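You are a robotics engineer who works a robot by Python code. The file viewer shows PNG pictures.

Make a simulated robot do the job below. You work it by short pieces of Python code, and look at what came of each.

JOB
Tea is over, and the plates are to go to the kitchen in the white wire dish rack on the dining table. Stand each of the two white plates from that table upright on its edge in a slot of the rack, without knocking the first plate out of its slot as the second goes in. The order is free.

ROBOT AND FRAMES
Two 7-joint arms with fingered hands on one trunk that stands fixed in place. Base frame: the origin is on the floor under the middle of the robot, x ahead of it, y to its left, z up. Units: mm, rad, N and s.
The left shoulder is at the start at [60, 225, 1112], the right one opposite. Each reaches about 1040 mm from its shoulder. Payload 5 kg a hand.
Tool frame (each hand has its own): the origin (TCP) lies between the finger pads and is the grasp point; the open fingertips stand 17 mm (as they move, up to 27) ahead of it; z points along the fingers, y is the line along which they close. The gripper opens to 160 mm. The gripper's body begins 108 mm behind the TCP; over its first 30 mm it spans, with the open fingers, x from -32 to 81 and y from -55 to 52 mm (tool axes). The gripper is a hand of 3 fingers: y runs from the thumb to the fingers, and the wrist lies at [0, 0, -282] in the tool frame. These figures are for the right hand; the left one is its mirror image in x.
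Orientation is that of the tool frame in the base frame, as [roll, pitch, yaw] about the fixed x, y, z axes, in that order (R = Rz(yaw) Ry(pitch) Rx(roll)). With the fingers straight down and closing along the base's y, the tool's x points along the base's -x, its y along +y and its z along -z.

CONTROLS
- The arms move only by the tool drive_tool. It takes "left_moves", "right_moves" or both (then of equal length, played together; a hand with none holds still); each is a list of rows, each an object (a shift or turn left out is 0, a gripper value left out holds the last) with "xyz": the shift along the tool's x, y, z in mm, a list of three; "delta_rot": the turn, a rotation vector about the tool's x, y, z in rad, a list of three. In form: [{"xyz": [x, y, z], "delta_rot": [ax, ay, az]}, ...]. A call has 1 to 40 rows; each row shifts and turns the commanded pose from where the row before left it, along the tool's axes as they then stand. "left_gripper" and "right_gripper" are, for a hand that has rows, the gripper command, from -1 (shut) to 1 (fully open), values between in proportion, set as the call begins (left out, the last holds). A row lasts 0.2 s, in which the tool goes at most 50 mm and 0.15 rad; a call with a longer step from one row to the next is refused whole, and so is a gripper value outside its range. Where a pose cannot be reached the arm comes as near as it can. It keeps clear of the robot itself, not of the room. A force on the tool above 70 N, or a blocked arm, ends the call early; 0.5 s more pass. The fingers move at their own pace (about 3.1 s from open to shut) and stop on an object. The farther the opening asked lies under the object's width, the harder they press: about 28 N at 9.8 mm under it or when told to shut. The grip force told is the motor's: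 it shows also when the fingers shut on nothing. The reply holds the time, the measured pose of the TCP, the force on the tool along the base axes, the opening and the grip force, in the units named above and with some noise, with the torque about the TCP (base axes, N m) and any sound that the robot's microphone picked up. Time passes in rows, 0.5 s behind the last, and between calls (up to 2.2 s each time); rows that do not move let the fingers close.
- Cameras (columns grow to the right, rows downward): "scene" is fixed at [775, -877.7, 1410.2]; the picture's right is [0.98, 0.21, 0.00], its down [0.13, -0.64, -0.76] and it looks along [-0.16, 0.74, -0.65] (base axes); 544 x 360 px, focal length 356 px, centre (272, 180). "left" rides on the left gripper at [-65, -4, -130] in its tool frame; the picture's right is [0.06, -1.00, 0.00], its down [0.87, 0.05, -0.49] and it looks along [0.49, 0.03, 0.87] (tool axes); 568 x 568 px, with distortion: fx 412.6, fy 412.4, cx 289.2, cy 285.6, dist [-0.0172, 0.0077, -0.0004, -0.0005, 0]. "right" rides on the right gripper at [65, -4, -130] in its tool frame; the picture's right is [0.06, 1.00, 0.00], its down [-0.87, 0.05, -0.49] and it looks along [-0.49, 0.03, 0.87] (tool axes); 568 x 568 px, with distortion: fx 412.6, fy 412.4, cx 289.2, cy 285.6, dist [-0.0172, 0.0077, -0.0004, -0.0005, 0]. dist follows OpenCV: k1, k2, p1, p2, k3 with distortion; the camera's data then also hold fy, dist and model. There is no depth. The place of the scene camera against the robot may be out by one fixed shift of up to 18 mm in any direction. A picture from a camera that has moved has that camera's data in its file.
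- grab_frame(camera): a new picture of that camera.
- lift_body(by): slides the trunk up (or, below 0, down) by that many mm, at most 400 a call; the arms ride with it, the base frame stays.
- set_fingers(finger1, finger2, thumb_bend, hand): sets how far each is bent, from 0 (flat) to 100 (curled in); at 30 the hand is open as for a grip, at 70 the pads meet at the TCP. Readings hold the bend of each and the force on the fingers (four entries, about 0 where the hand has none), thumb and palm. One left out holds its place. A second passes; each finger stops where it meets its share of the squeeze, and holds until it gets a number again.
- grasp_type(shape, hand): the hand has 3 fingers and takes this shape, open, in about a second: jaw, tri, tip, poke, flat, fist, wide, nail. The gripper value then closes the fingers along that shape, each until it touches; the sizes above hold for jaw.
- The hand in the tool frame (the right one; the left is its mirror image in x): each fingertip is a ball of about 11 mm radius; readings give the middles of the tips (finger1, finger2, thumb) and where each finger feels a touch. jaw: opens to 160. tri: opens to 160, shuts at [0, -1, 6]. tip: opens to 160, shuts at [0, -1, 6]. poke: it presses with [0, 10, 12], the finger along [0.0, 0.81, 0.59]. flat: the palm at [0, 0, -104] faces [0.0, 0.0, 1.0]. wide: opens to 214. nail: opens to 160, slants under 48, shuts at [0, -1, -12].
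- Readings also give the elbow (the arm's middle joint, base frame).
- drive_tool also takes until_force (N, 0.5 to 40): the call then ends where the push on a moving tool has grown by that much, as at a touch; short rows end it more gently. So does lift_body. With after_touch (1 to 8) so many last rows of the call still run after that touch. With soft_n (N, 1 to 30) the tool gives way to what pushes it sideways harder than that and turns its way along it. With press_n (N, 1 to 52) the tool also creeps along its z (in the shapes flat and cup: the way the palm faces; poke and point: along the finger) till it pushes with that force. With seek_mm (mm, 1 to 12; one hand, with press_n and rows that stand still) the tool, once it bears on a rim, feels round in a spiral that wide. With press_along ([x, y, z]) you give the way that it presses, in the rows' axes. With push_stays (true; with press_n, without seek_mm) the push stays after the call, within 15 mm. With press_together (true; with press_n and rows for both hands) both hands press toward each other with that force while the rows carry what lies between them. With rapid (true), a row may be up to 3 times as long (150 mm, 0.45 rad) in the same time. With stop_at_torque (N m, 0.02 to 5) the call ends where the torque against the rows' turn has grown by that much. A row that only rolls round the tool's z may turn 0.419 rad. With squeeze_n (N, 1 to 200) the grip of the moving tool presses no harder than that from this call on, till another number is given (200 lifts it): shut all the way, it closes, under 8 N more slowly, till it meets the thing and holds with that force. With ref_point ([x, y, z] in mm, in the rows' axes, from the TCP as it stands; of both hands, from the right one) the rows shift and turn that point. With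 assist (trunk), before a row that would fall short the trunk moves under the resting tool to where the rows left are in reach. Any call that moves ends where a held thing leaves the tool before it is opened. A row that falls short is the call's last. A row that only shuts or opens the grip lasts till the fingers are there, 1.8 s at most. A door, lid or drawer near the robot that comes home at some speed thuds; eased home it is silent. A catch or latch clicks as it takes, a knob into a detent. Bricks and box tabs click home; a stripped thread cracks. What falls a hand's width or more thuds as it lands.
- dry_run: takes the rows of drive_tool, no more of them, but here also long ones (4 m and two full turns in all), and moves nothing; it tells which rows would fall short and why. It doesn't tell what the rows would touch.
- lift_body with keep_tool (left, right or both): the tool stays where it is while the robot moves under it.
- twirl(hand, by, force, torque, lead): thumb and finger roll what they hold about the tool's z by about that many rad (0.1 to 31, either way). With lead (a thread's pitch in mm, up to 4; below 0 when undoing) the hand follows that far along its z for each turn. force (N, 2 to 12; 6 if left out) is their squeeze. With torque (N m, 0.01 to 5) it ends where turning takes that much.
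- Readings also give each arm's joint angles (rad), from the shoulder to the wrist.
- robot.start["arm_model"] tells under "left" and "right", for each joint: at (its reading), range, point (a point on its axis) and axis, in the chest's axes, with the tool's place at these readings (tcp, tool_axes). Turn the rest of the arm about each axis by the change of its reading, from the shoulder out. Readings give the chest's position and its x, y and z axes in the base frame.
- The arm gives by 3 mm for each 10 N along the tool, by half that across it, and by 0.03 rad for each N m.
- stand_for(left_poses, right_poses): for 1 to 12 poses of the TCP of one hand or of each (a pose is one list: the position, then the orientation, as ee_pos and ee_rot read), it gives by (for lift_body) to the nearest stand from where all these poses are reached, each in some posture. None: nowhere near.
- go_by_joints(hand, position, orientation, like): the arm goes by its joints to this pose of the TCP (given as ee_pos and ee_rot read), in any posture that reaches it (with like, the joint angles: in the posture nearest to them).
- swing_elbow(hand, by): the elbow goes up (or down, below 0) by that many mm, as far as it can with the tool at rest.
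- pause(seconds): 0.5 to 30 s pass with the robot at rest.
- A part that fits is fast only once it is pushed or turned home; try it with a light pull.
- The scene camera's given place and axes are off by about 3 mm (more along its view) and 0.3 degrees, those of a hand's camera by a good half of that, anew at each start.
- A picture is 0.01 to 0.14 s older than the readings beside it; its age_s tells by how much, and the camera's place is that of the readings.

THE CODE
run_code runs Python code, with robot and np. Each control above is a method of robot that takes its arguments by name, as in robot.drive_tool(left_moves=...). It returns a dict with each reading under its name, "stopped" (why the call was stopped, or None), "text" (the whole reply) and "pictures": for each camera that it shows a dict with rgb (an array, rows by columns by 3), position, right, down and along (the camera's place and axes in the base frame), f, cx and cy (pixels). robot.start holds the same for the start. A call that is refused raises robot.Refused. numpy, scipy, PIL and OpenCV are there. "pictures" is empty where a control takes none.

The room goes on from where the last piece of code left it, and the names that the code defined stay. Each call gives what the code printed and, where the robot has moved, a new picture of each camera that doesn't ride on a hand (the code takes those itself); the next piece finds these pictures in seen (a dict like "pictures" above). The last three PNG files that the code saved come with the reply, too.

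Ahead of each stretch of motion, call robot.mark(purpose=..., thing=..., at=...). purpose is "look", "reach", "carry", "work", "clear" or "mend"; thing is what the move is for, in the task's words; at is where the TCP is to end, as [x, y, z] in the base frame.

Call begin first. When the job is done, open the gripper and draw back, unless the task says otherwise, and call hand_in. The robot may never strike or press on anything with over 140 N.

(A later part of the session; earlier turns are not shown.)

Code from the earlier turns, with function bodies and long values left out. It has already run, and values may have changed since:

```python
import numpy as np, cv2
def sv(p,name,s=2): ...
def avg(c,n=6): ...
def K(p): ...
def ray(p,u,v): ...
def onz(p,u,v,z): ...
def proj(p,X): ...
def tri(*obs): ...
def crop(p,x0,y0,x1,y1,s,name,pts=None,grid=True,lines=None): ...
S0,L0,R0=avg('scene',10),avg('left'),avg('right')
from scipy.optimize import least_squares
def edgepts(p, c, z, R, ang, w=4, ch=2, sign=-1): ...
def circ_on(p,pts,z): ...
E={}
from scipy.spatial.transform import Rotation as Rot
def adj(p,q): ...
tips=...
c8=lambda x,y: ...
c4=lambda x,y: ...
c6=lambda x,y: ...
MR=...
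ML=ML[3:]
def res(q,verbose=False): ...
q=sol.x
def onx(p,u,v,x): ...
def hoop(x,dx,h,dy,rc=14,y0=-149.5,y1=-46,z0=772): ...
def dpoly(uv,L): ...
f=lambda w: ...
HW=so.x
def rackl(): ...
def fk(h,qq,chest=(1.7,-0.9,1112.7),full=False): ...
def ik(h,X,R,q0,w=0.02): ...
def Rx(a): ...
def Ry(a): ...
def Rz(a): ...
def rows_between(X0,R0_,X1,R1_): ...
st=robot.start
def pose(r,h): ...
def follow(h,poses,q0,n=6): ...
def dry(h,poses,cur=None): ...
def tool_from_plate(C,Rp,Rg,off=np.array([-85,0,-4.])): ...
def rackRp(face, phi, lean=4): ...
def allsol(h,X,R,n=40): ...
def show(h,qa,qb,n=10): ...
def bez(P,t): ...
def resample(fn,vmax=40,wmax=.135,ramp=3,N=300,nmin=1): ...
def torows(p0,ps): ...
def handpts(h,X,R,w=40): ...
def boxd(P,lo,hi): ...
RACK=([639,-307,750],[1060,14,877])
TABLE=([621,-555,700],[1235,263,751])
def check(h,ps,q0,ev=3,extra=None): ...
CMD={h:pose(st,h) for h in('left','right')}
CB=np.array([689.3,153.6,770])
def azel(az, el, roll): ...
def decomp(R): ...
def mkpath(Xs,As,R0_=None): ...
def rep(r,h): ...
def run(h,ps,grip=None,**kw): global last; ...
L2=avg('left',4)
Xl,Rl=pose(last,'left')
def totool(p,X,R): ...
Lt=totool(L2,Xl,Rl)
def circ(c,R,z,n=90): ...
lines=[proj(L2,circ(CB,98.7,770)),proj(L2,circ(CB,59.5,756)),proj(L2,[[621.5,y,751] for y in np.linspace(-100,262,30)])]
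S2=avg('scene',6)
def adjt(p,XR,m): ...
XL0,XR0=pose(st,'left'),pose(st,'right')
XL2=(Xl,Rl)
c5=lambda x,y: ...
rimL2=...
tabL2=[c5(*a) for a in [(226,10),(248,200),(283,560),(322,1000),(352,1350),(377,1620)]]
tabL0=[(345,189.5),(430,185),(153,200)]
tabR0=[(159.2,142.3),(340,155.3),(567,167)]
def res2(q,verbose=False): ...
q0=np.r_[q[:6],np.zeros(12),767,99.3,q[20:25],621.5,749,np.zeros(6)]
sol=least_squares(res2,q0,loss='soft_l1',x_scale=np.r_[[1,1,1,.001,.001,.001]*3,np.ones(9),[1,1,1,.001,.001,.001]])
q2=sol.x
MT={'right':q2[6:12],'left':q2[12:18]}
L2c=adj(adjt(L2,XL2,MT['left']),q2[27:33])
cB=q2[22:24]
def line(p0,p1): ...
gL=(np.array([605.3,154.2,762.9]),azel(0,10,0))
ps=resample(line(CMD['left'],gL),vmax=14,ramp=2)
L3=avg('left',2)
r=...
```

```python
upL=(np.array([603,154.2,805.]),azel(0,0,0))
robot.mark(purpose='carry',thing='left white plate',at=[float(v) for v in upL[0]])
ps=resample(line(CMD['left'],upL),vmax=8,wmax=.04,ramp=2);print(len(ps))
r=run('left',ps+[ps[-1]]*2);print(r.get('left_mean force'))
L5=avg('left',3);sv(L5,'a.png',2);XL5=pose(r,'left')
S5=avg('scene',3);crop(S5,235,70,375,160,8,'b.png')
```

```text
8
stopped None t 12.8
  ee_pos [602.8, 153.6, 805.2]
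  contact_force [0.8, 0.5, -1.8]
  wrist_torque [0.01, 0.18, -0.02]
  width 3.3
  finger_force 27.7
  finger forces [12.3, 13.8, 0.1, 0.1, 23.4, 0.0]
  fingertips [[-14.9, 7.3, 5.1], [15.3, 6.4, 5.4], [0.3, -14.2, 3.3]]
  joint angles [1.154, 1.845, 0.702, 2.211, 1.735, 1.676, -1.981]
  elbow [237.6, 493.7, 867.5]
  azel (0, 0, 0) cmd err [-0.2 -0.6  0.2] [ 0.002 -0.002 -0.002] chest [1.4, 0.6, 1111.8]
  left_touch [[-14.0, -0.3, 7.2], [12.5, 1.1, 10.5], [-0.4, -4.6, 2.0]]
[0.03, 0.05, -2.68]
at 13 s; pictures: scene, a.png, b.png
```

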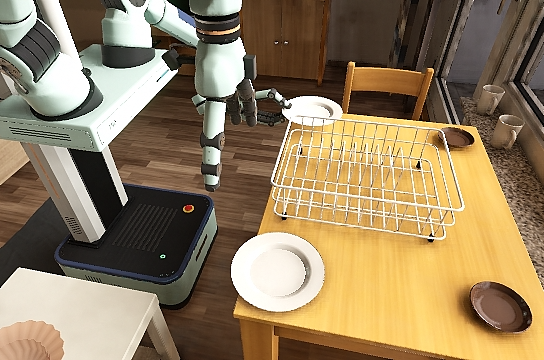

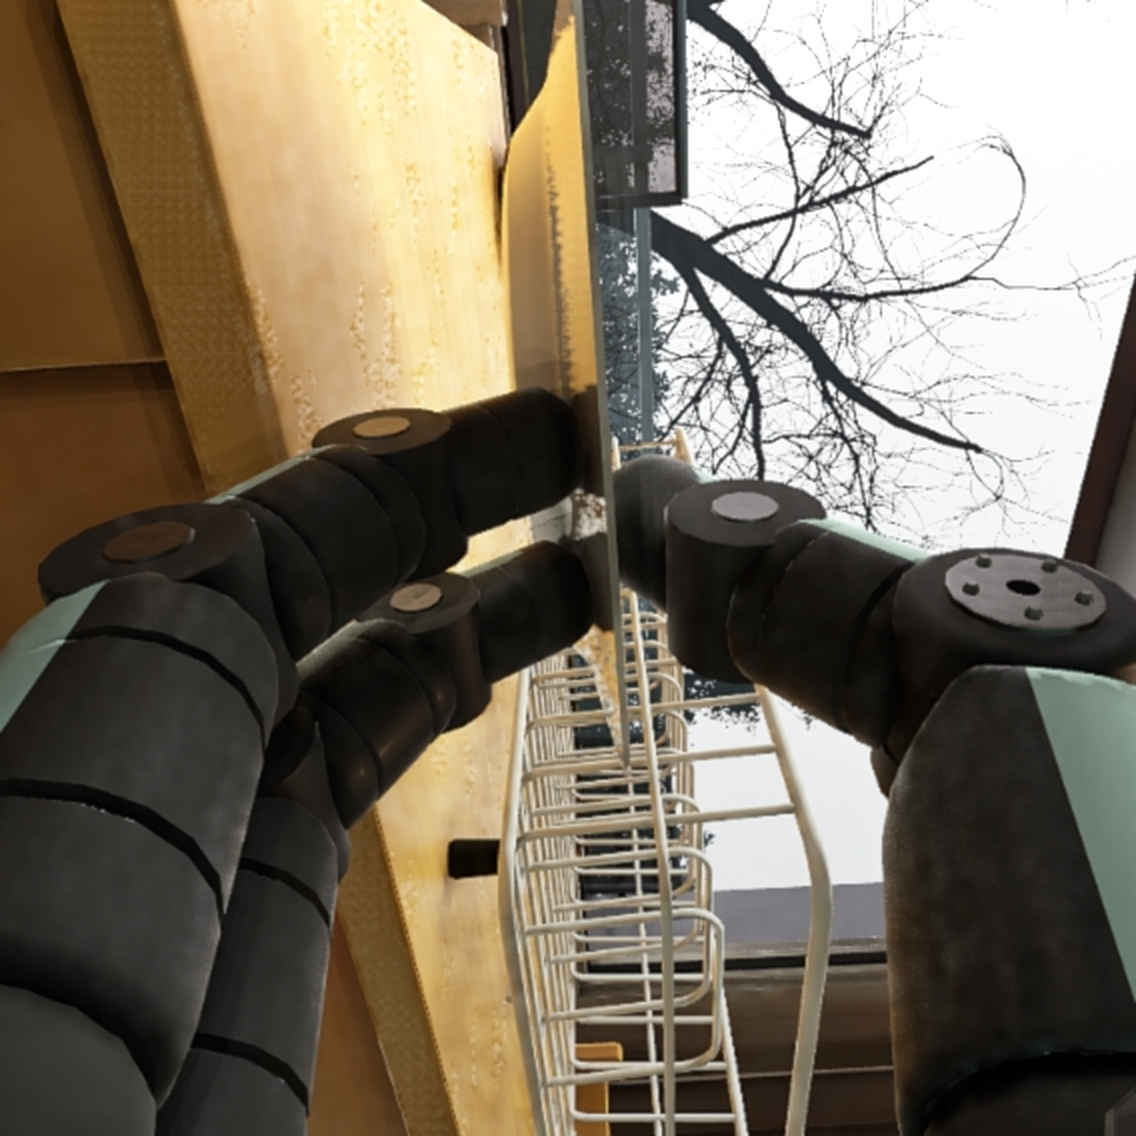

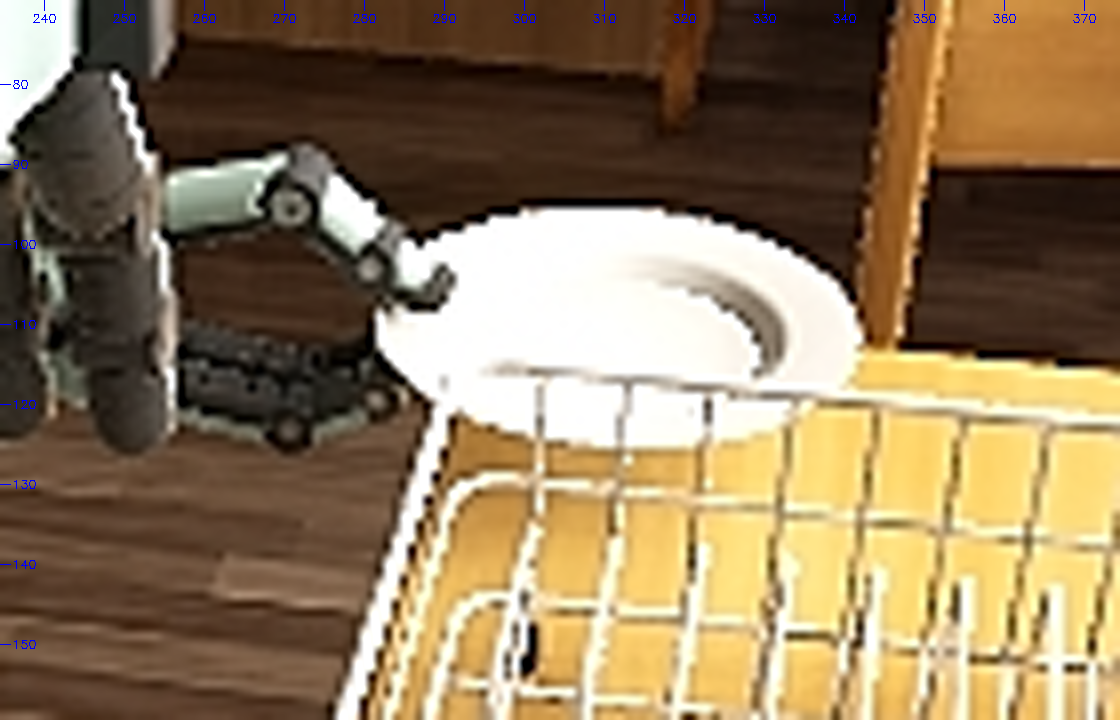

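```python
def plateT(tilt,yoff=-3.5,dz=83):  # plate centre and normal in tool frame; tilt>0: far side toward thumb
    a=np.radians(tilt);u=np.array([0,-np.sin(a),np.cos(a)]);n=np.array([0,-np.cos(a),-np.sin(a)])
    return np.array([0,yoff,5.])+u*78.5+n*5,n,u
def platepts(X,R,tilt):
    c,n,u=plateT(tilt);a=np.linspace(0,2*np.pi,36)[:,None];e=np.cos(a)*u+np.sin(a)*np.array([1,0,0])
    return X+np.r_[c+99.4*e,c+58*e-19*n]@R.T
def toolfor(C,lean,phi,c,n):
    # tool pose putting plate (centre c, hollow-side normal n in tool frame) at C, facing -x, top leaning +x
    u=np.array([0,0,1.])-n[2]*n;u/=np.linalg.norm(u);A=np.c_[u,np.cross(n,u),n]
    R=rackRp(-1,phi,lean)@A.T
    return np.array(C,float)-R@c,R
c_,n_,_=plateT(7)
hov=toolfor([780-9.5+(995-770)*.07,-101,995],4,30,c_,n_);print(hov[0],decomp(hov[1]))
qa=np.array(last['left_joint angles']);qb,e=ik('left',*hov,np.array([0,1,0.2,1,-.2,1,-.1]),w=.002);print(qb,e)
ex=lambda X,R:('plate-rack',round(min(boxd(platepts(X,R,t),*RACK) for t in(-5,10))),'tab',round(boxd(platepts(X,R,-5),*TABLE)),decomp(R))
ps=[fk('left',qa+(qb-qa)*t) for t in np.linspace(0,1,21)]
_=check('left',ps,qa,2,ex)
```

```text
[ 799.163  -59.055 1066.925] (-83, 60, 94)
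[-0.256  1.295  0.193  0.206 -0.629  1.853 -0.249] 2.612971380434821
0 [603. 155. 805.] [1. 0. 0.] [ 1.15  1.84  0.7   2.21  1.74  1.68 -1.98] e 0.0 dq 0.0 rack 111 tab 12 wr [321. 154. 804.] ('plate-rack', 42, 'tab', 32, (0, 0, 0))
2 [638. 138. 830.] [ 0.96 -0.08  0.25] [ 1.07  1.83  0.69  2.01  1.5   1.6  -1.8 ] e 0.0 dq 0.12 rack 89 tab 11 wr [366. 162. 759.] ('plate-rack', 16, 'tab', 72, (-5, -15, 5))
4 [658. 103. 862.] [ 0.84 -0.26  0.47] [ 0.95  1.79  0.67  1.81  1.25  1.57 -1.59] e 0.0 dq 0.13 rack 57 tab 21 wr [421. 176. 729.] ('plate-rack', 0, 'tab', 108, (-17, -28, 14))
6 [663.  57. 890.] [ 0.63 -0.48  0.61] [ 0.81  1.73  0.64  1.61  0.99  1.59 -1.4 ] e 0.0 dq 0.13 rack 7 tab 19 wr [485. 194. 719.] ('plate-rack', 0, 'tab', 126, (-38, -37, 28))
8 [656.   9. 907.] [ 0.35 -0.71  0.62] [ 0.65  1.66  0.59  1.41  0.74  1.64 -1.22] e 0.0 dq 0.12 rack 5 tab 21 wr [558. 209. 733.] ('plate-rack', 10, 'tab', 129, (-64, -38, 46))
10 [648. -32. 910.] [ 0.05 -0.88  0.48] [ 0.49  1.59  0.51  1.21  0.51  1.71 -1.07] e 0.0 dq 0.11 rack 0 tab 3 wr [634. 215. 775.] ('plate-rack', 13, 'tab', 114, (-87, -29, 61))
12 [648. -60. 906.] [-0.2  -0.95  0.22] [ 0.32  1.52  0.41  1.01  0.3   1.77 -0.93] e 0.0 dq 0.1 rack 0 tab 48 wr [705. 209. 844.] ('plate-rack', 1, 'tab', 87, (-102, -13, 68))
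14 [666. -73. 906.] [-0.34 -0.93 -0.11] [ 0.15  1.45  0.29  0.81  0.12  1.82 -0.8 ] e 0.0 dq 0.1 rack 0 tab 110 wr [763. 190. 938.] ('plate-rack', 0, 'tab', 54, (-110, 7, 71))
16 [703. -74. 926.] [-0.34 -0.83 -0.45] [-0.01  1.4   0.16  0.61 -0.04  1.84 -0.65] e 0.0 dq 0.1 rack 0 tab 126 wr [ 798.  159. 1052.] ('plate-rack', 0, 'tab', 41, (-112, 27, 72))
18 [752. -68. 977.] [-0.19 -0.67 -0.72] [-0.16  1.34  0.02  0.41 -0.18  1.85 -0.48] e 0.0 dq 0.1 rack 55 tab 181 wr [ 805.  121. 1179.] ('plate-rack', 0, 'tab', 67, (-106, 46, 77))
20 [ 797.  -59. 1066.] [ 0.07 -0.5  -0.86] [-0.29  1.28 -0.12  0.23 -0.31  1.84 -0.28] e 0.0 dq 0.1 rack 151 tab 277 wr [ 778.   82. 1310.] ('plate-rack', 18, 'tab', 144, (-82, 60, 95))
at 13 s; pictures: none, as the robot has not moved
```

```python
def rackpts():
    P=[]
    for i in range(10):
        h=hoop(675+30*i,*HW,z0=770)
        for a,b in zip(h[:-1],h[1:]): P+=list(np.linspace(a,b,max(2,int(np.linalg.norm(b-a)/5))))
    cs=np.array([[642,11,871],[1058,11,871],[1058,-304,871],[642,-304,871],[642,11,871.]])
    for a,b in zip(cs[:-1],cs[1:]):P+=list(np.linspace(a,b,80))
    return np.array(P)
from scipy.spatial import cKDTree
RK=cKDTree(rackpts())
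def discpts(X,R,tilt):
    c,n,u=plateT(tilt);a=np.linspace(0,2*np.pi,90)[:,None];e=np.cos(a)*u+np.sin(a)*np.array([1,0,0])
    return X+np.r_[c+99.4*e,c+80*e-7*n,c+58*e-19*n,c+30*e-19*n]@R.T
ex=lambda X,R:('pl-rack',round(min(RK.query(discpts(X,R,t))[0].min() for t in(-3,11))),'h-rack',round(RK.query(handpts('left',X,R,5))[0].min()),'minz',round(discpts(X,R,-3)[:,2].min()),decomp(R))
hov=toolfor([780-9.5+(975-770)*.07,-101,975],4,42,c_,n_);print(hov[0],decomp(hov[1]))
def decompf(R):
    z=R[:,2];az=np.degrees(np.arctan2(z[1],z[0]));el=np.degrees(-np.arcsin(z[2]));M=azel(az,el,0).T@R;return az,el,np.degrees(np.arctan2(M[1,0],M[0,0]))
for Xs,As in [([[600,150,980],[690,-20,1080]],[(-5,-45,5),(-100,-45,60)]),([[595,140,1000],[660,-40,1060]],[(-10,-35,10),(-105,-35,60)])]:
    fn=mkpath([CMD['left'][0]]+Xs+[hov[0]],[(0,0,0)]+As+[decompf(hov[1])])
    ps=resample(fn,vmax=28,wmax=.10);print(len(ps))
    _=check('left',ps,qa,3,ex)
```

```text
[ 797.044  -44.867 1036.641] (-84, 48, 92)
32
0 [603. 154. 810.] [ 1.   -0.    0.02] [ 1.16  1.84  0.7   2.21  1.71  1.67 -1.97] e 0.0 dq 0.02 rack 110 tab 18 wr [321. 155. 804.] ('pl-rack', 55, 'h-rack', 119, 'minz', 796, (0, -1, 0))
3 [605. 147. 859.] [ 0.97 -0.08  0.23] [ 1.14  1.8   0.69  2.18  1.53  1.61 -1.88] e 0.0 dq 0.07 rack 103 tab 56 wr [331. 169. 796.] ('pl-rack', 31, 'h-rack', 107, 'minz', 853, (-5, -13, 3))
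6 [617. 126. 920.] [ 0.87 -0.27  0.41] [ 1.06  1.66  0.7   2.12  1.39  1.51 -1.71] e 0.0 dq 0.07 rack 80 tab 83 wr [371. 201. 803.] ('pl-rack', 58, 'h-rack', 87, 'minz', 917, (-17, -24, 12))
9 [637.  93. 970.] [ 0.72 -0.49  0.49] [ 0.94  1.48  0.7   2.03  1.3   1.4  -1.48] e 0.0 dq 0.08 rack 76 tab 114 wr [434. 232. 833.] ('pl-rack', 91, 'h-rack', 87, 'minz', 958, (-35, -29, 24))
12 [ 663.   57. 1008.] [ 0.54 -0.71  0.45] [ 0.78  1.31  0.67  1.89  1.2   1.31 -1.23] e 0.0 dq 0.08 rack 76 tab 120 wr [510. 256. 880.] ('pl-rack', 109, 'h-rack', 82, 'minz', 980, (-53, -27, 38))
15 [ 690.   26. 1030.] [ 0.37 -0.87  0.33] [ 0.63  1.18  0.61  1.71  1.05  1.24 -1.  ] e 0.0 dq 0.07 rack 88 tab 158 wr [585. 270. 938.] ('pl-rack', 111, 'h-rack', 95, 'minz', 981, (-67, -19, 51))
18 [ 715.    1. 1042.] [ 0.23 -0.96  0.14] [ 0.47  1.09  0.51  1.52  0.86  1.21 -0.8 ] e 0.0 dq 0.07 rack 106 tab 207 wr [ 650.  273. 1002.] ('pl-rack', 105, 'h-rack', 113, 'minz', 968, (-77, -8, 62))
21 [ 738.  -17. 1046.] [ 0.13 -0.99 -0.08] [ 0.3   1.04  0.4   1.32  0.65  1.21 -0.65] e 0.0 dq 0.07 rack 126 tab 249 wr [ 702.  261. 1070.] ('pl-rack', 97, 'h-rack', 133, 'minz', 946, (-82, 5, 72))
24 [ 760.  -31. 1046.] [ 0.08 -0.94 -0.33] [ 0.13  1.02  0.27  1.13  0.43  1.24 -0.52] e 0.0 dq 0.07 rack 126 tab 252 wr [ 739.  235. 1139.] ('pl-rack', 76, 'h-rack', 145, 'minz', 921, (-85, 19, 80))
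27 [ 781.  -40. 1042.] [ 0.06 -0.82 -0.57] [-0.04  1.03  0.12  0.93  0.2   1.31 -0.39] e 0.0 dq 0.08 rack 124 tab 250 wr [ 763.  192. 1202.] ('pl-rack', 51, 'h-rack', 141, 'minz', 896, (-86, 35, 87))
30 [ 795.  -44. 1037.] [ 0.07 -0.68 -0.73] [-0.17  1.09 -0.01  0.74  0.02  1.42 -0.31] e 0.0 dq 0.05 rack 121 tab 247 wr [ 776.  148. 1243.] ('pl-rack', 32, 'h-rack', 137, 'minz', 877, (-84, 47, 91))
31 [ 797.  -45. 1037.] [ 0.07 -0.66 -0.74] [-0.18  1.1  -0.02  0.72 -0.    1.43 -0.31] e 0.0 dq 0.03 rack 120 tab 246 wr [ 777.  142. 1247.] ('pl-rack', 30, 'h-rack', 136, 'minz', 875, (-84, 48, 92))
31
0 [603. 154. 812.] [ 1.   -0.01  0.02] [ 1.15  1.84  0.7   2.22  1.72  1.67 -1.98] e 0.0 dq 0.01 rack 110 tab 19 wr [321. 156. 806.] ('pl-rack', 54, 'h-rack', 118, 'minz', 797, (0, -1, 0))
3 [603. 142. 871.] [ 0.97 -0.12  0.19] [ 1.13  1.75  0.7   2.23  1.6   1.58 -1.92] e 0.0 dq 0.05 rack 98 tab 66 wr [329. 176. 816.] ('pl-rack', 25, 'h-rack', 103, 'minz', 863, (-7, -11, 5))
6 [612. 115. 931.] [ 0.88 -0.35  0.33] [ 1.05  1.56  0.7   2.21  1.53  1.43 -1.73] e 0.0 dq 0.07 rack 72 tab 98 wr [364. 213. 837.] ('pl-rack', 61, 'h-rack', 81, 'minz', 923, (-22, -19, 15))
9 [627.  82. 975.] [ 0.72 -0.58  0.38] [ 0.93  1.37  0.7   2.12  1.43  1.28 -1.47] e 0.0 dq 0.09 rack 70 tab 132 wr [423. 245. 869.] ('pl-rack', 92, 'h-rack', 88, 'minz', 957, (-39, -22, 27))
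12 [ 648.   47. 1006.] [ 0.53 -0.78  0.34] [ 0.79  1.21  0.66  1.97  1.27  1.18 -1.18] e 0.0 dq 0.1 rack 77 tab 153 wr [498. 266. 910.] ('pl-rack', 102, 'h-rack', 83, 'minz', 971, (-55, -20, 39))
15 [ 673.   16. 1025.] [ 0.34 -0.91  0.22] [ 0.62  1.1   0.6   1.77  1.05  1.14 -0.92] e 0.0 dq 0.08 rack 86 tab 182 wr [576. 274. 962.] ('pl-rack', 97, 'h-rack', 92, 'minz', 968, (-69, -13, 51))
18 [ 700.   -8. 1036.] [ 0.19 -0.98  0.05] [ 0.44  1.04  0.5   1.55  0.81  1.15 -0.72] e 0.0 dq 0.08 rack 103 tab 224 wr [ 647.  269. 1023.] ('pl-rack', 86, 'h-rack', 110, 'minz', 954, (-79, -3, 63))
21 [ 728.  -26. 1041.] [ 0.09 -0.98 -0.17] [ 0.27  1.01  0.39  1.32  0.57  1.19 -0.58] e 0.0 dq 0.08 rack 119 tab 245 wr [ 703.  251. 1089.] ('pl-rack', 79, 'h-rack', 132, 'minz', 933, (-85, 10, 72))
24 [ 755.  -38. 1041.] [ 0.05 -0.91 -0.41] [ 0.09  1.01  0.25  1.11  0.34  1.25 -0.46] e 0.0 dq 0.08 rack 121 tab 247 wr [ 742.  219. 1157.] ('pl-rack', 63, 'h-rack', 141, 'minz', 909, (-87, 24, 81))
27 [ 783.  -44. 1039.] [ 0.06 -0.77 -0.64] [-0.08  1.05  0.09  0.87  0.1   1.34 -0.35] e 0.0 dq 0.08 rack 122 tab 248 wr [ 767.  172. 1220.] ('pl-rack', 43, 'h-rack', 139, 'minz', 886, (-86, 40, 88))
30 [ 797.  -45. 1037.] [ 0.07 -0.66 -0.74] [-0.17  1.1   0.    0.72 -0.03  1.43 -0.29] e 0.0 dq 0.03 rack 120 tab 246 wr [ 777.  142. 1247.] ('pl-rack', 30, 'h-rack', 136, 'minz', 875, (-84, 48, 92))
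at 13 s; pictures: none, as the robot has not moved
```

```python
fn=mkpath([CMD['left'][0],[592,160,1005],[660,-40,1060],hov[0]],[(0,0,0),(-3,-37,8),(-108,-37,60),decompf(hov[1])])
ps=resample(fn,vmax=28,wmax=.10);print(len(ps),min(ex(*p)[1] for p in ps[:-3]))
_=check('left',ps,qa,6,ex)
d=robot.dry_run(left_moves=torows(CMD['left'],ps));print(d['text'])
assert 'every row is in reach' in d['text']
robot.mark(purpose='carry',thing='left white plate',at=[float(v) for v in hov[0]])
r=run('left',ps)
L6=avg('left',4);sv(L6,'a.png',2);XL6=pose(r,'left')
S6=avg('scene',6);crop(S6,270,10,440,220,6,'b.png')
R6=avg('right',3);sv(R6,'c.png',2)
```

```text
32 33
0 [603. 154. 812.] [ 1.   -0.    0.02] [ 1.16  1.84  0.7   2.22  1.72  1.67 -1.98] e 0.0 dq 0.02 rack 111 tab 19 wr [321. 155. 806.] ('pl-rack', 55, 'h-rack', 119, 'minz', 797, (0, -1, 0))
6 [610. 124. 932.] [ 0.89 -0.3   0.35] [ 1.07  1.59  0.71  2.21  1.5   1.47 -1.76] e 0.0 dq 0.07 rack 82 tab 100 wr [360. 210. 834.] ('pl-rack', 65, 'h-rack', 90, 'minz', 926, (-19, -20, 14))
12 [ 645.   57. 1006.] [ 0.56 -0.74  0.37] [ 0.82  1.24  0.67  1.99  1.28  1.21 -1.23] e 0.0 dq 0.09 rack 81 tab 153 wr [487. 266. 902.] ('pl-rack', 106, 'h-rack', 87, 'minz', 975, (-53, -22, 37))
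18 [ 695.   -1. 1035.] [ 0.21 -0.97  0.1 ] [ 0.48  1.06  0.52  1.58  0.84  1.17 -0.76] e 0.0 dq 0.08 rack 100 tab 213 wr [ 636.  273. 1007.] ('pl-rack', 91, 'h-rack', 107, 'minz', 960, (-78, -6, 60))
24 [ 748.  -34. 1042.] [ 0.04 -0.94 -0.34] [ 0.14  1.02  0.29  1.15  0.39  1.25 -0.5 ] e 0.0 dq 0.07 rack 121 tab 247 wr [ 736.  231. 1137.] ('pl-rack', 71, 'h-rack', 142, 'minz', 916, (-87, 20, 79))
30 [ 795.  -45. 1037.] [ 0.07 -0.68 -0.73] [-0.16  1.09  0.02  0.74 -0.01  1.41 -0.3 ] e 0.0 dq 0.05 rack 121 tab 247 wr [ 776.  148. 1242.] ('pl-rack', 31, 'h-rack', 137, 'minz', 877, (-84, 47, 91))
31 [ 797.  -45. 1037.] [ 0.07 -0.66 -0.74] [-0.17  1.1   0.01  0.72 -0.03  1.43 -0.29] e 0.0 dq 0.03 rack 120 tab 246 wr [ 777.  142. 1247.] ('pl-rack', 30, 'h-rack', 136, 'minz', 875, (-84, 48, 92))
every row is in reach
left fingertips at the last pose, as now bent (base frame): [[805.0, -59.0, 1043.0], [803.0, -37.0, 1023.0], [783.0, -49.0, 1033.0]]
stopped None t 19.7
  ee_pos [796.6, -45.6, 1037.6]
  contact_force [0.1, -0.2, -2.2]
  wrist_torque [0.18, -0.05, 0.0]
  width 3.4
  finger_force 28.4
  finger forces [11.1, 13.0, 0.0, 0.1, 24.2, 0.0]
  fingertips [[-14.9, 7.3, 5.1], [14.4, 5.7, 4.8], [-0.4, -13.1, 2.6]]
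  joint angles [-0.161, 1.094, 0.035, 0.737, -0.049, 1.407, -0.279]
  elbow [431.6, 218.0, 1274.9]
  azel (-84, 48, 92) cmd err [-0.4 -0.7  1. ] [ 0.001 -0.004  0.001] chest [1.1, 0.3, 1113.3]
  left_touch [[-15.0, -0.8, 5.2], [15.0, -1.0, 4.8], [-0.2, -3.8, 2.8]]
at 20 s; pictures: scene, a.png, b.png, c.png
```

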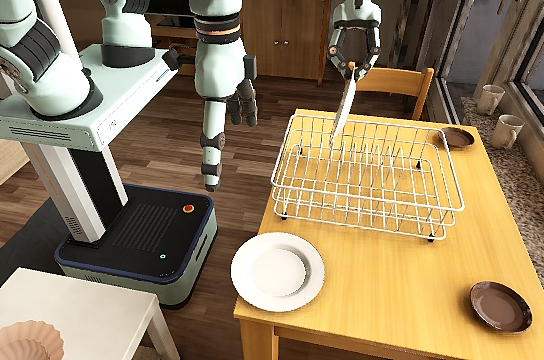

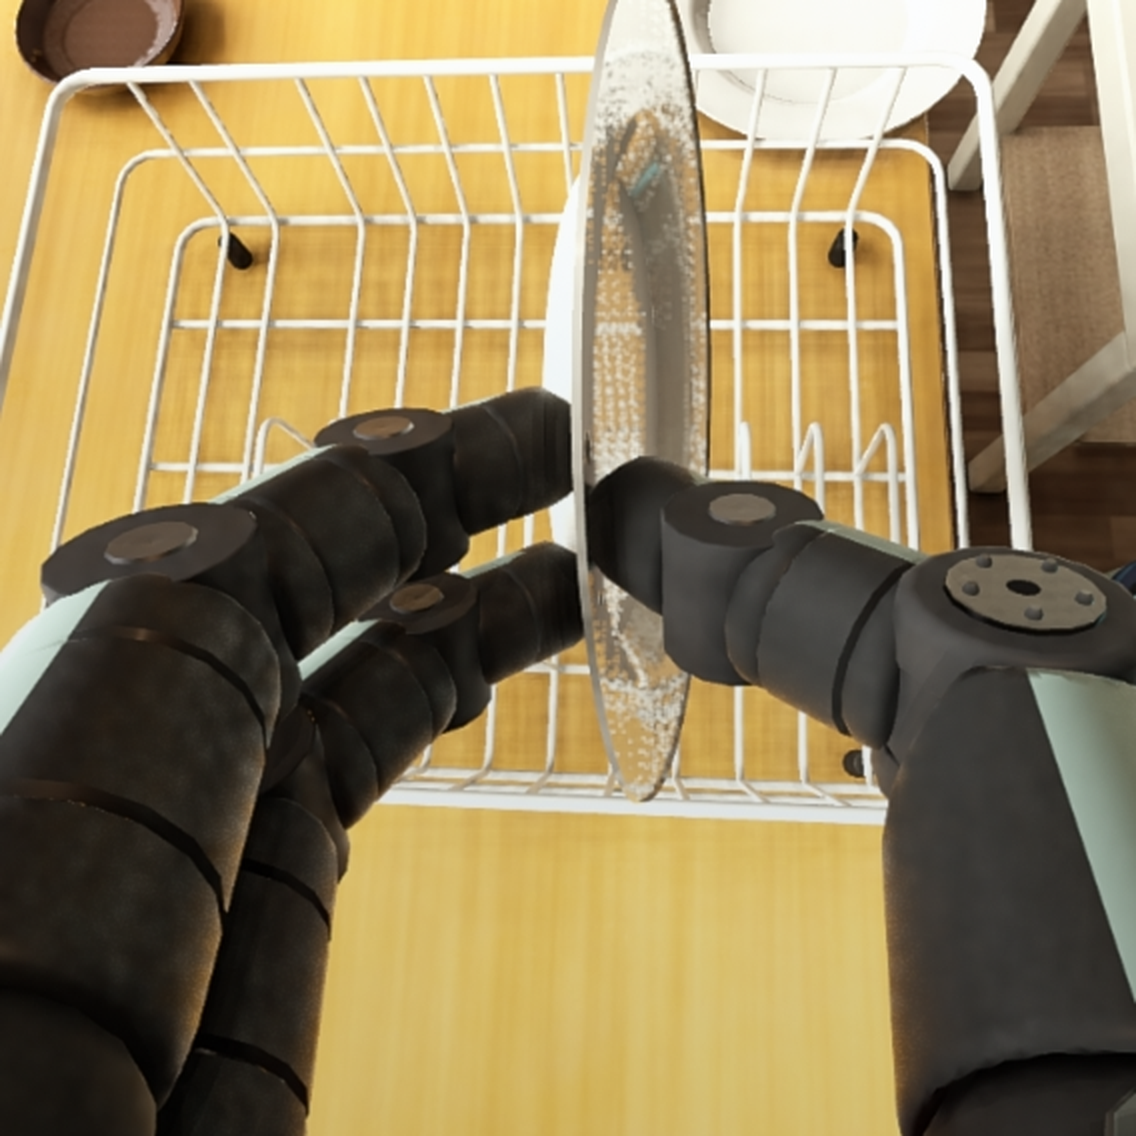

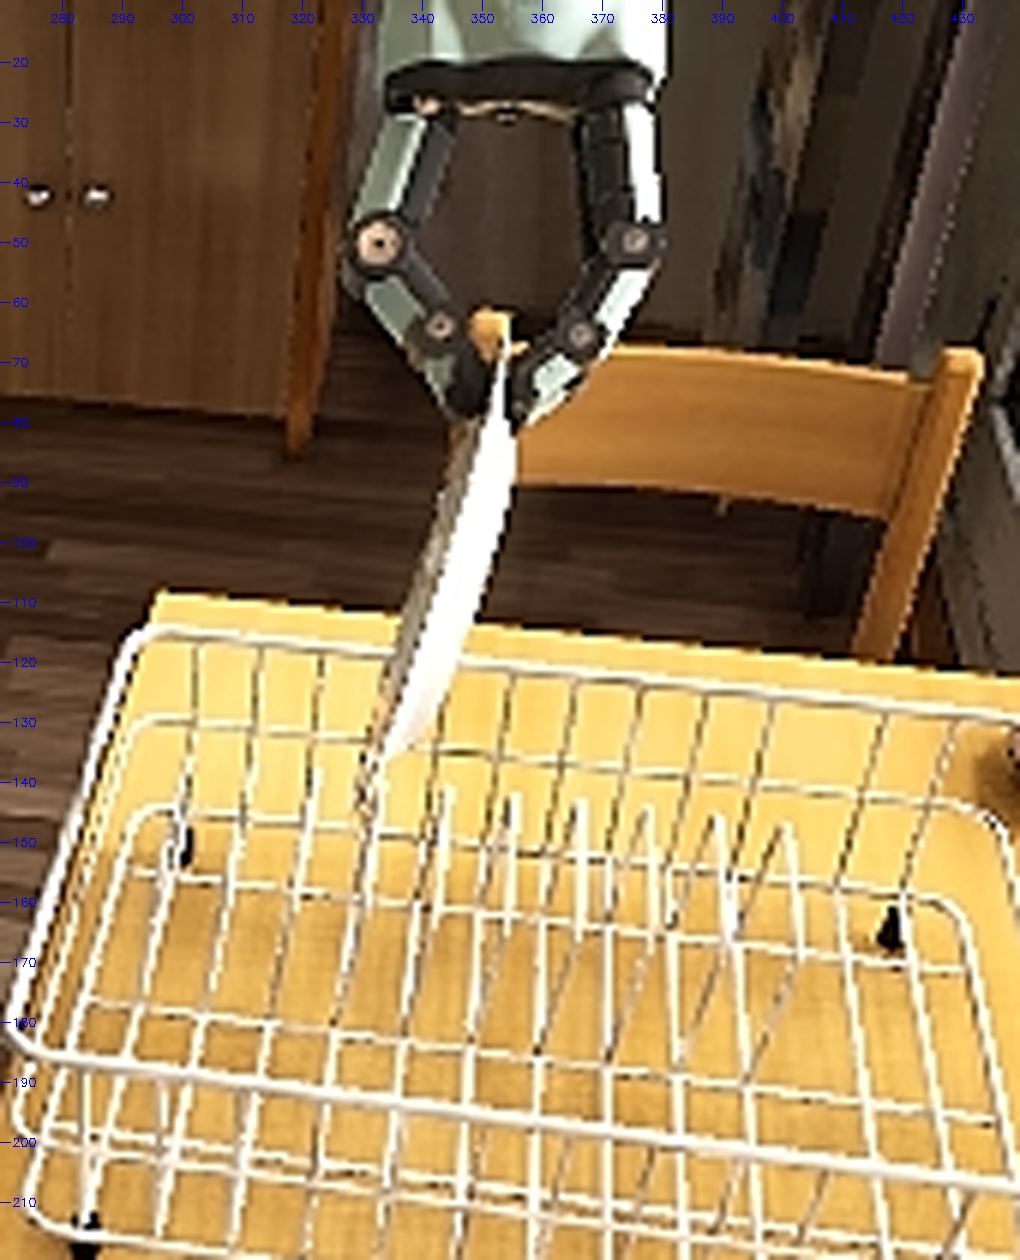

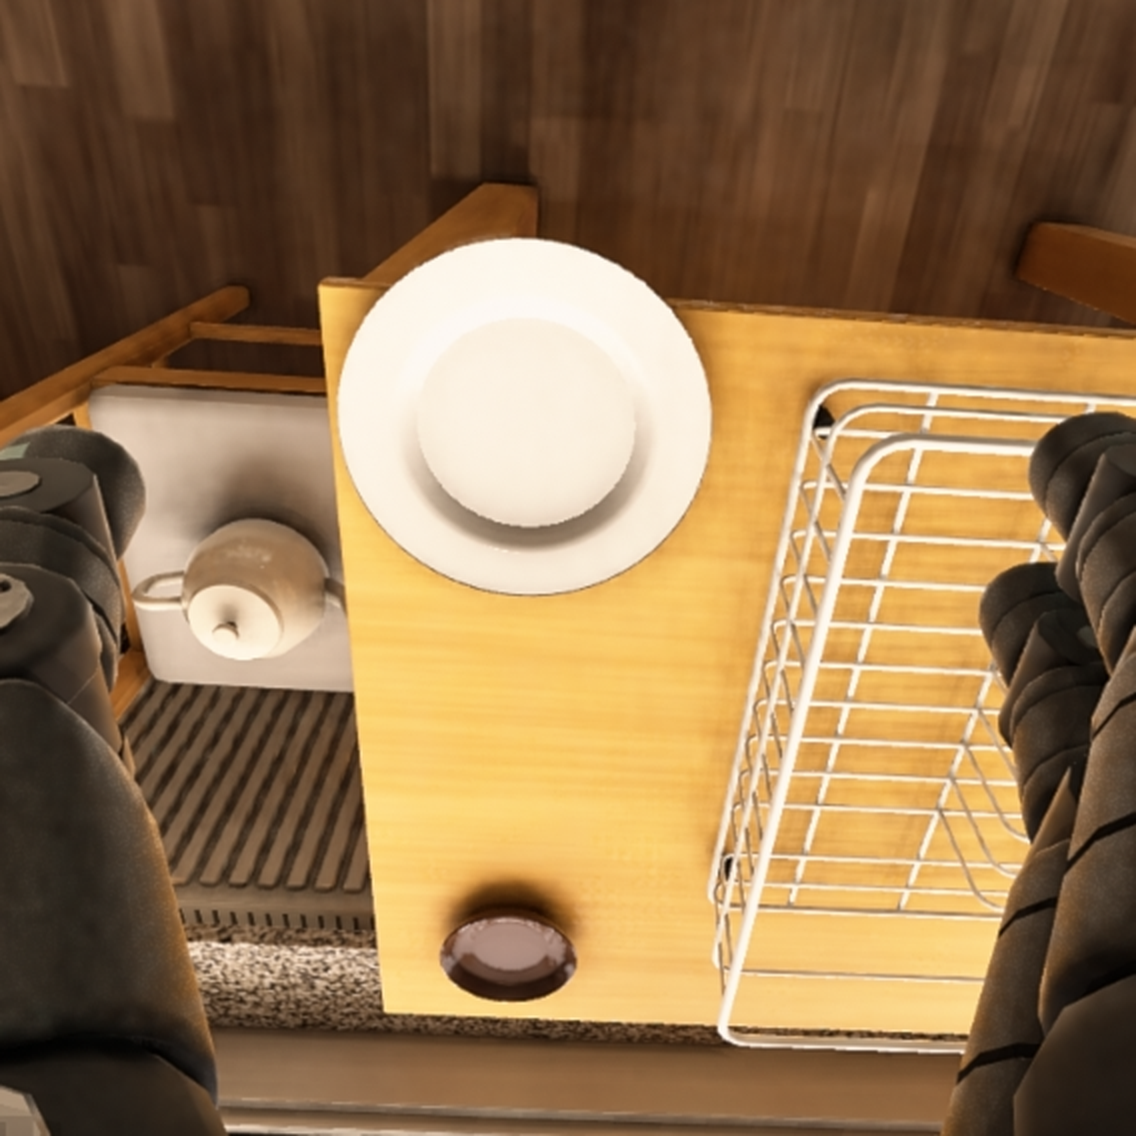

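```python
L6c=adjt(L6,XL6,MT['left']);S6c=adj(S6,q2[:6])
def rackl2(dx=0.5,dy=0,z0=769.5):
    Ls=[hoop(675+dx+30*i,*HW,z0=z0,y0=-149.5+dy,y1=-46+dy) for i in range(10)]
    Ls+=[np.array([[x,y+dy,z0-2] for x in np.linspace(651,1048,10)]) for y in(-235,-149.5,-46)]
    Ls+=[np.array([[675+dx+30*i,y+dy,z0] for y in np.linspace(-290,-10,10)]) for i in range(10)]
    return Ls
crop(L6,250,0,400,420,4,'a.png')
crop(L6,200,80,500,420,5,'b.png',lines=[proj(L6c,l) for l in rackl2()])
crop(S6,315,55,375,155,14,'c.png')
```

```text
at 20 s; pictures: a.png, b.png, c.png
```

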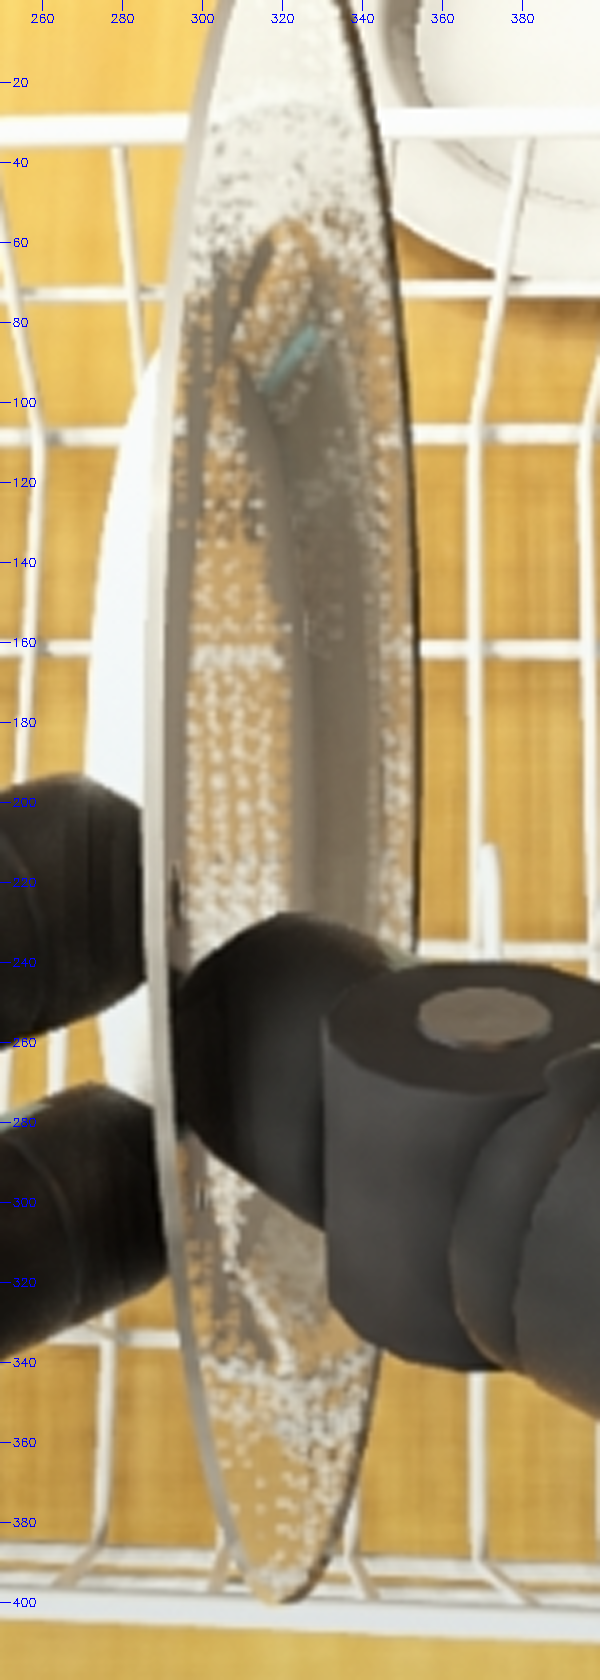

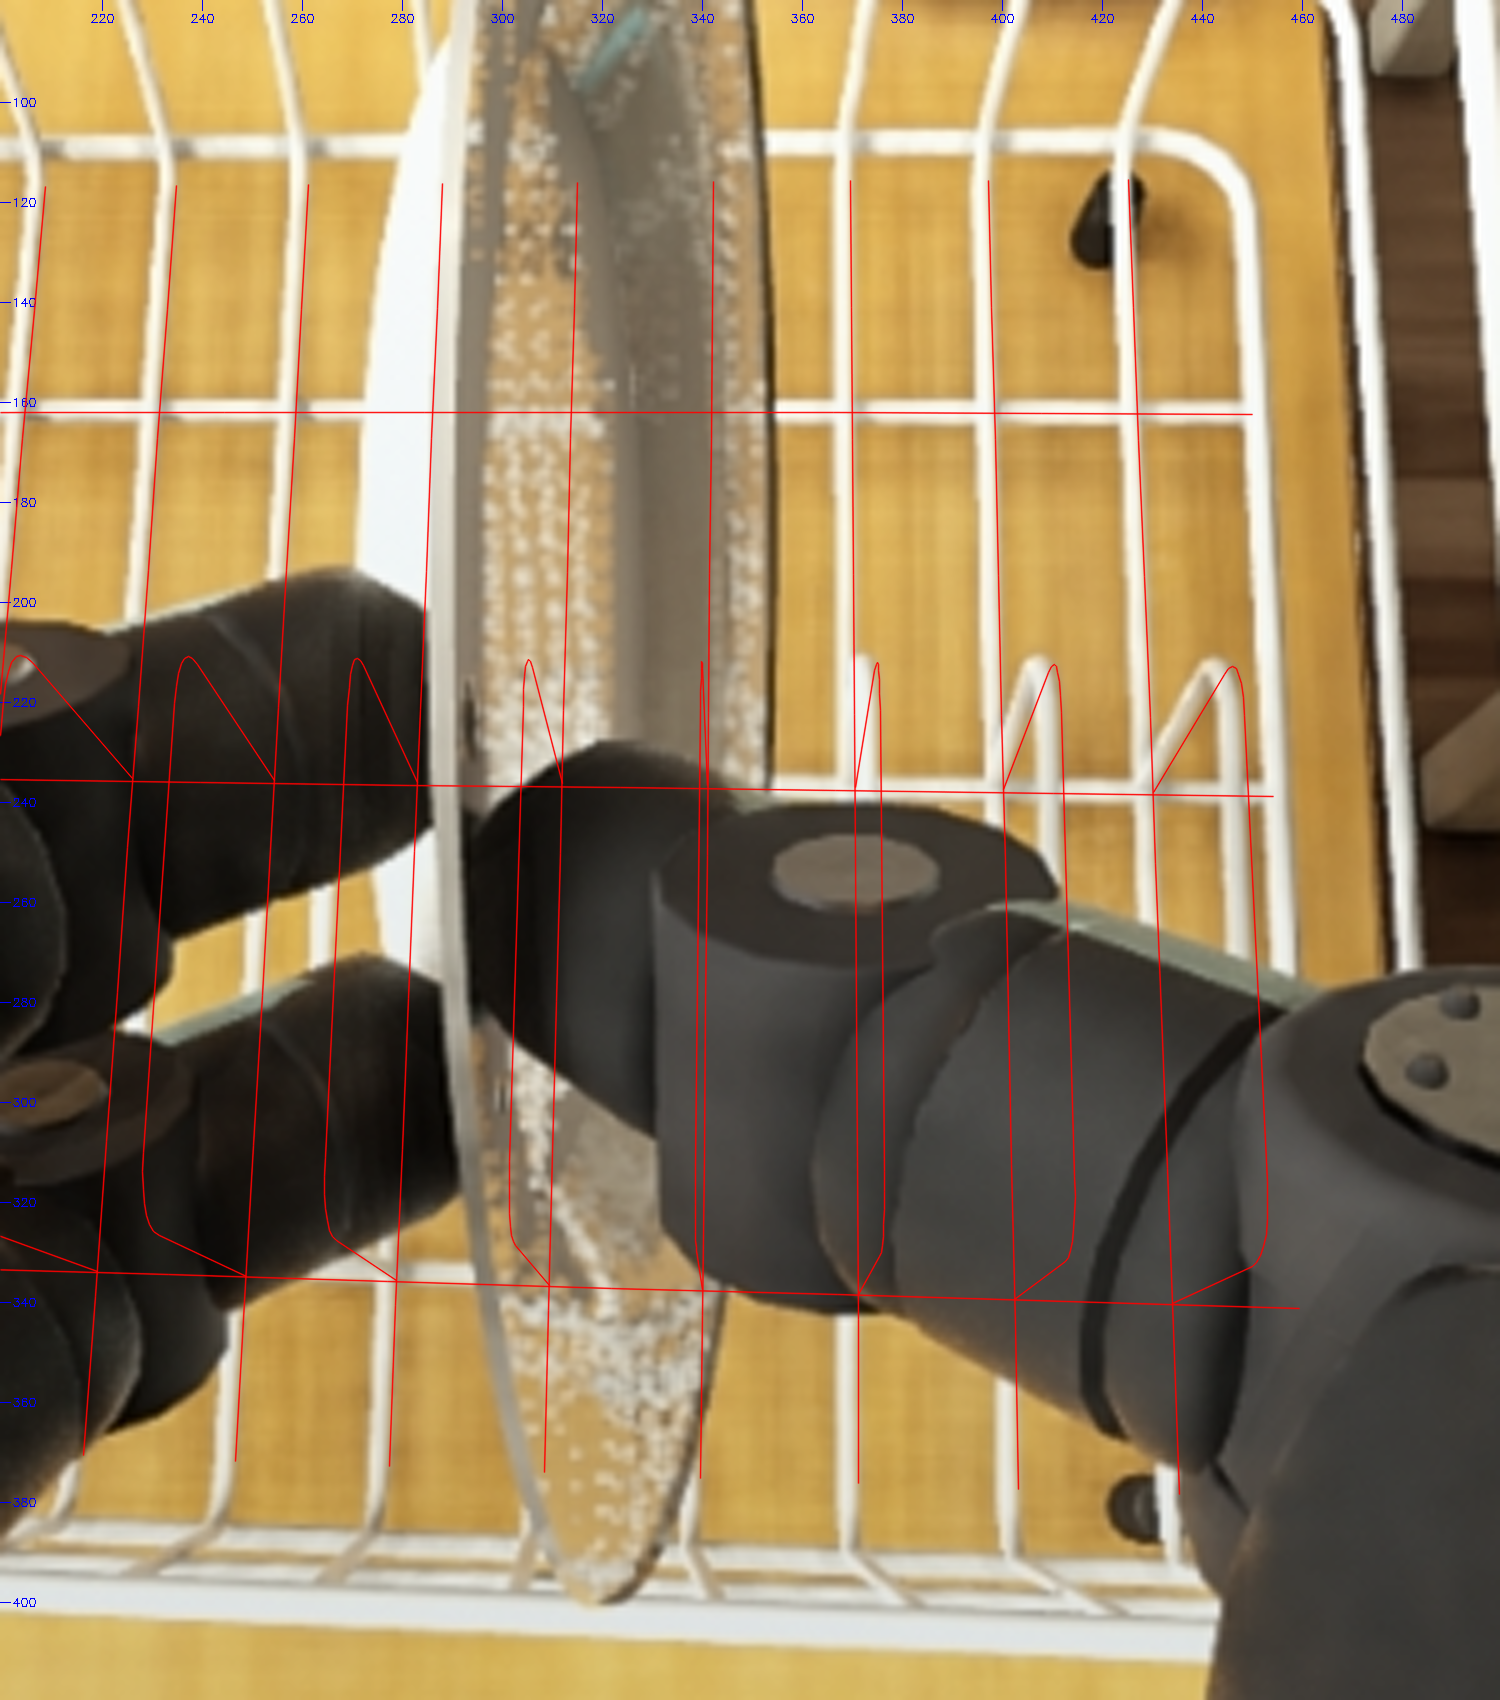

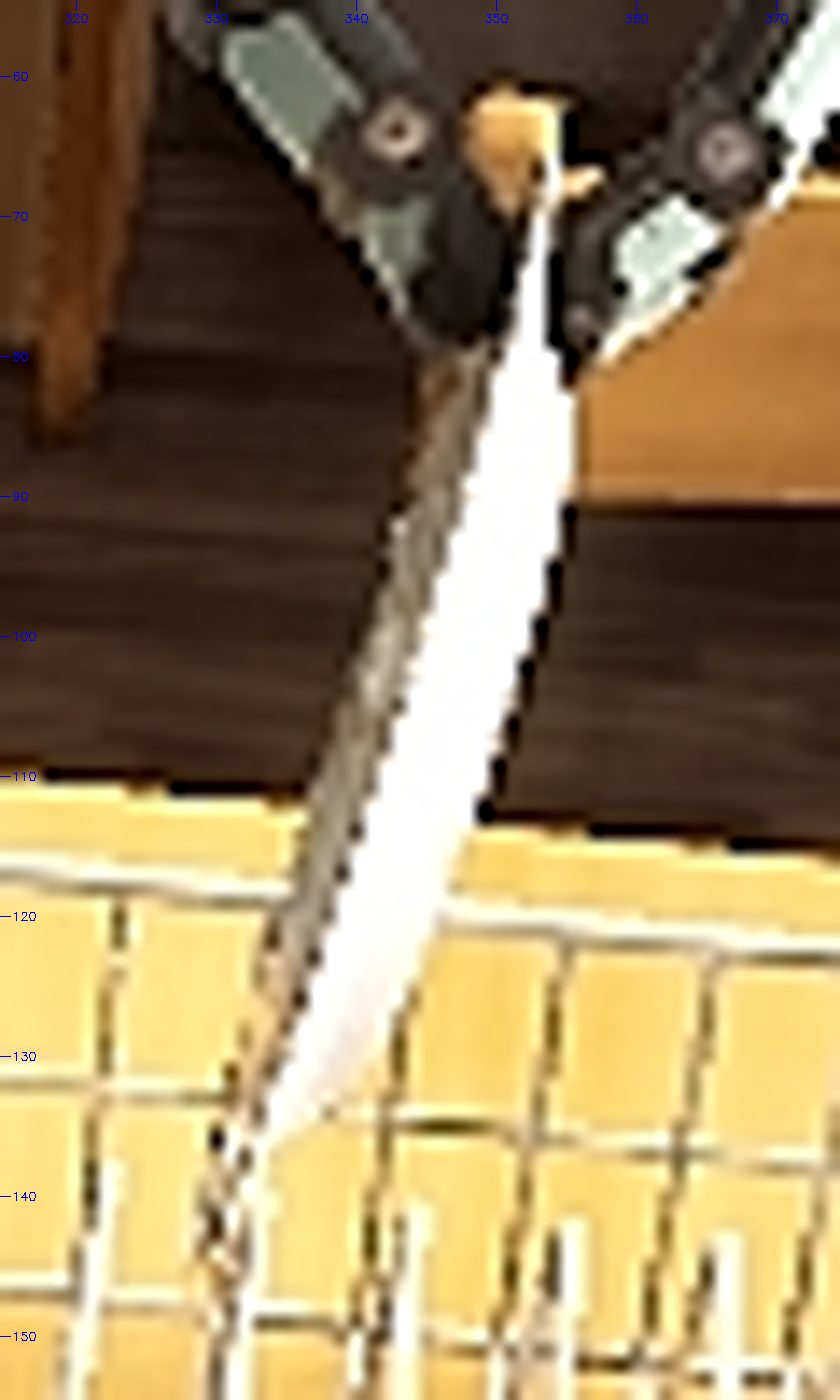

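```python
ca=lambda x,y:(250+(x+.5)/4-.5,(y+.5)/4-.5)
cb=lambda x,y:(200+(x+.5)/5-.5,80+(y+.5)/5-.5)
rim6=[ca(*a) for a in [(236,2),(208,100),(187,280),(171,500),(163,760),(163,950),(171,1110),(185,1270),(212,1440),(245,1565),(282,1603),(325,1575),(360,1460),(379,1360),(419,940),(422,780),(418,560),(405,330),(383,130),(352,2)]]
def disc(c,n,R,N=240):
    n=n/np.linalg.norm(n);a=np.cross(n,[0,0,1.]) if abs(n[2])<.9 else np.cross(n,[1,0,0]);a/=np.linalg.norm(a);b=np.cross(n,a);t=np.linspace(0,2*np.pi,N)[:,None];return c+R*(np.cos(t)*a+np.sin(t)*b)
def fitplate(pt,rim,c0,n0,sg=1):
    def f(w):
        c=w[:3];n=np.array([w[3],-1,w[4]]);n/=np.linalg.norm(n);C=proj(pt,disc(c,n,99.4))
        pin=np.array([0,-3,4.5])-c
        return np.r_[[dpoly(np.array(uv),C) for uv in rim],(np.linalg.norm(pin-(pin@n)*n)-78.5)/3,(pin@n+5.2)/1.5]
    s=least_squares(f,np.r_[c0,n0[0]/-n0[1],n0[2]/-n0[1]],x_scale=[1,1,1,.01,.01]);w=s.x;n=np.array([w[3],-1,w[4]]);n/=np.linalg.norm(n)
    print('res',s.fun.round(1));return w[:3],n
L6t=totool(L6c,*XL6)
c0,n0,_=plateT(13)
cT,nT=fitplate(L6t,rim6,c0,n0);print(cT,nT,np.degrees(np.arcsin(nT[[0,2]])))
Cw=XL6[0]+XL6[1]@cT;nw=XL6[1]@nT;print('world',Cw,nw)
# rack
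wo=[(0,cb(1128,412)),(1,cb(985,412)),(2,cb(843,412)),(6,cb(287,412)),(7,cb(150,412)),(0,cb(1143,795)),(1,cb(993,792)),(0,cb(1163,1450)),(1,cb(1005,1450)),(2,cb(848,1450)),(5,cb(380,1400)),(6,cb(225,1400))]
for i,uv in wo: print(i,onz(L6c,*uv,769.5).round(1))
print('long3',onz(L6c,*cb(420,1273),767.5),'long2',onz(L6c,*cb(1080,793),767.5))
for i,uv in [(0,cb(1236,900)),(1,cb(1050,830)),(2,cb(864,730)),(5,cb(322,930))]: print('top',i,onz(L6c,*uv,845).round(1))
print('rimL',onz(L6c,250,401,871),onz(L6c,420,407.5,871))
crop(S6,315,55,375,155,14,'c.png',lines=[proj(S6c,disc(Cw,nw,99.4)),proj(S6c,disc(Cw-19*nw,nw,55))])
crop(L6,250,0,400,420,4,'a.png',lines=[proj(L6t,disc(cT,nT,99.4)),proj(L6t,disc(cT-19*nT,nT,55)),proj(L6t,disc(cT-13.6*nT,nT,59.5))])
```

```text
res [0.5 0.8 0.3 0.5 0.2 0.4 0.3 0.3 0.1 0.6 0.8 0.5 0.3 0.3 0.4 0.2 0.1 0.1 0.3 0.6 0.7 2.5]
[  8.361 -23.402  81.934] [-0.03  -0.972 -0.234] [ -1.698 -13.508]
world [778.943 -95.655 970.418] [-0.984  0.053  0.169]
0 [ 677.4 -234.2  769.5]
1 [ 707.4 -234.1  769.5]
2 [ 737.3 -234.   769.5]
6 [ 857.3 -233.9  769.5]
7 [ 887.5 -233.9  769.5]
0 [ 677.4 -148.7  769.5]
1 [ 707.5 -148.9  769.5]
0 [678.2 -18.1 769.5]
1 [707.8 -17.1 769.5]
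2 [737.4 -16.1 769.5]
5 [827.7 -22.6 769.5]
6 [858.2 -21.6 769.5]
long3 [821.054 -47.756 767.5  ] long2 [ 689.544 -149.653  767.5  ]
top 0 [ 683.6 -104.8  845. ]
top 1 [ 713.2 -116.2  845. ]
top 2 [ 743.5 -133.3  845. ]
top 5 [833.3 -96.9 845. ]
rimL [834.886  11.077 871.   ] [714.789  10.83  871.   ]
at 20 s; pictures: c.png, a.png
```

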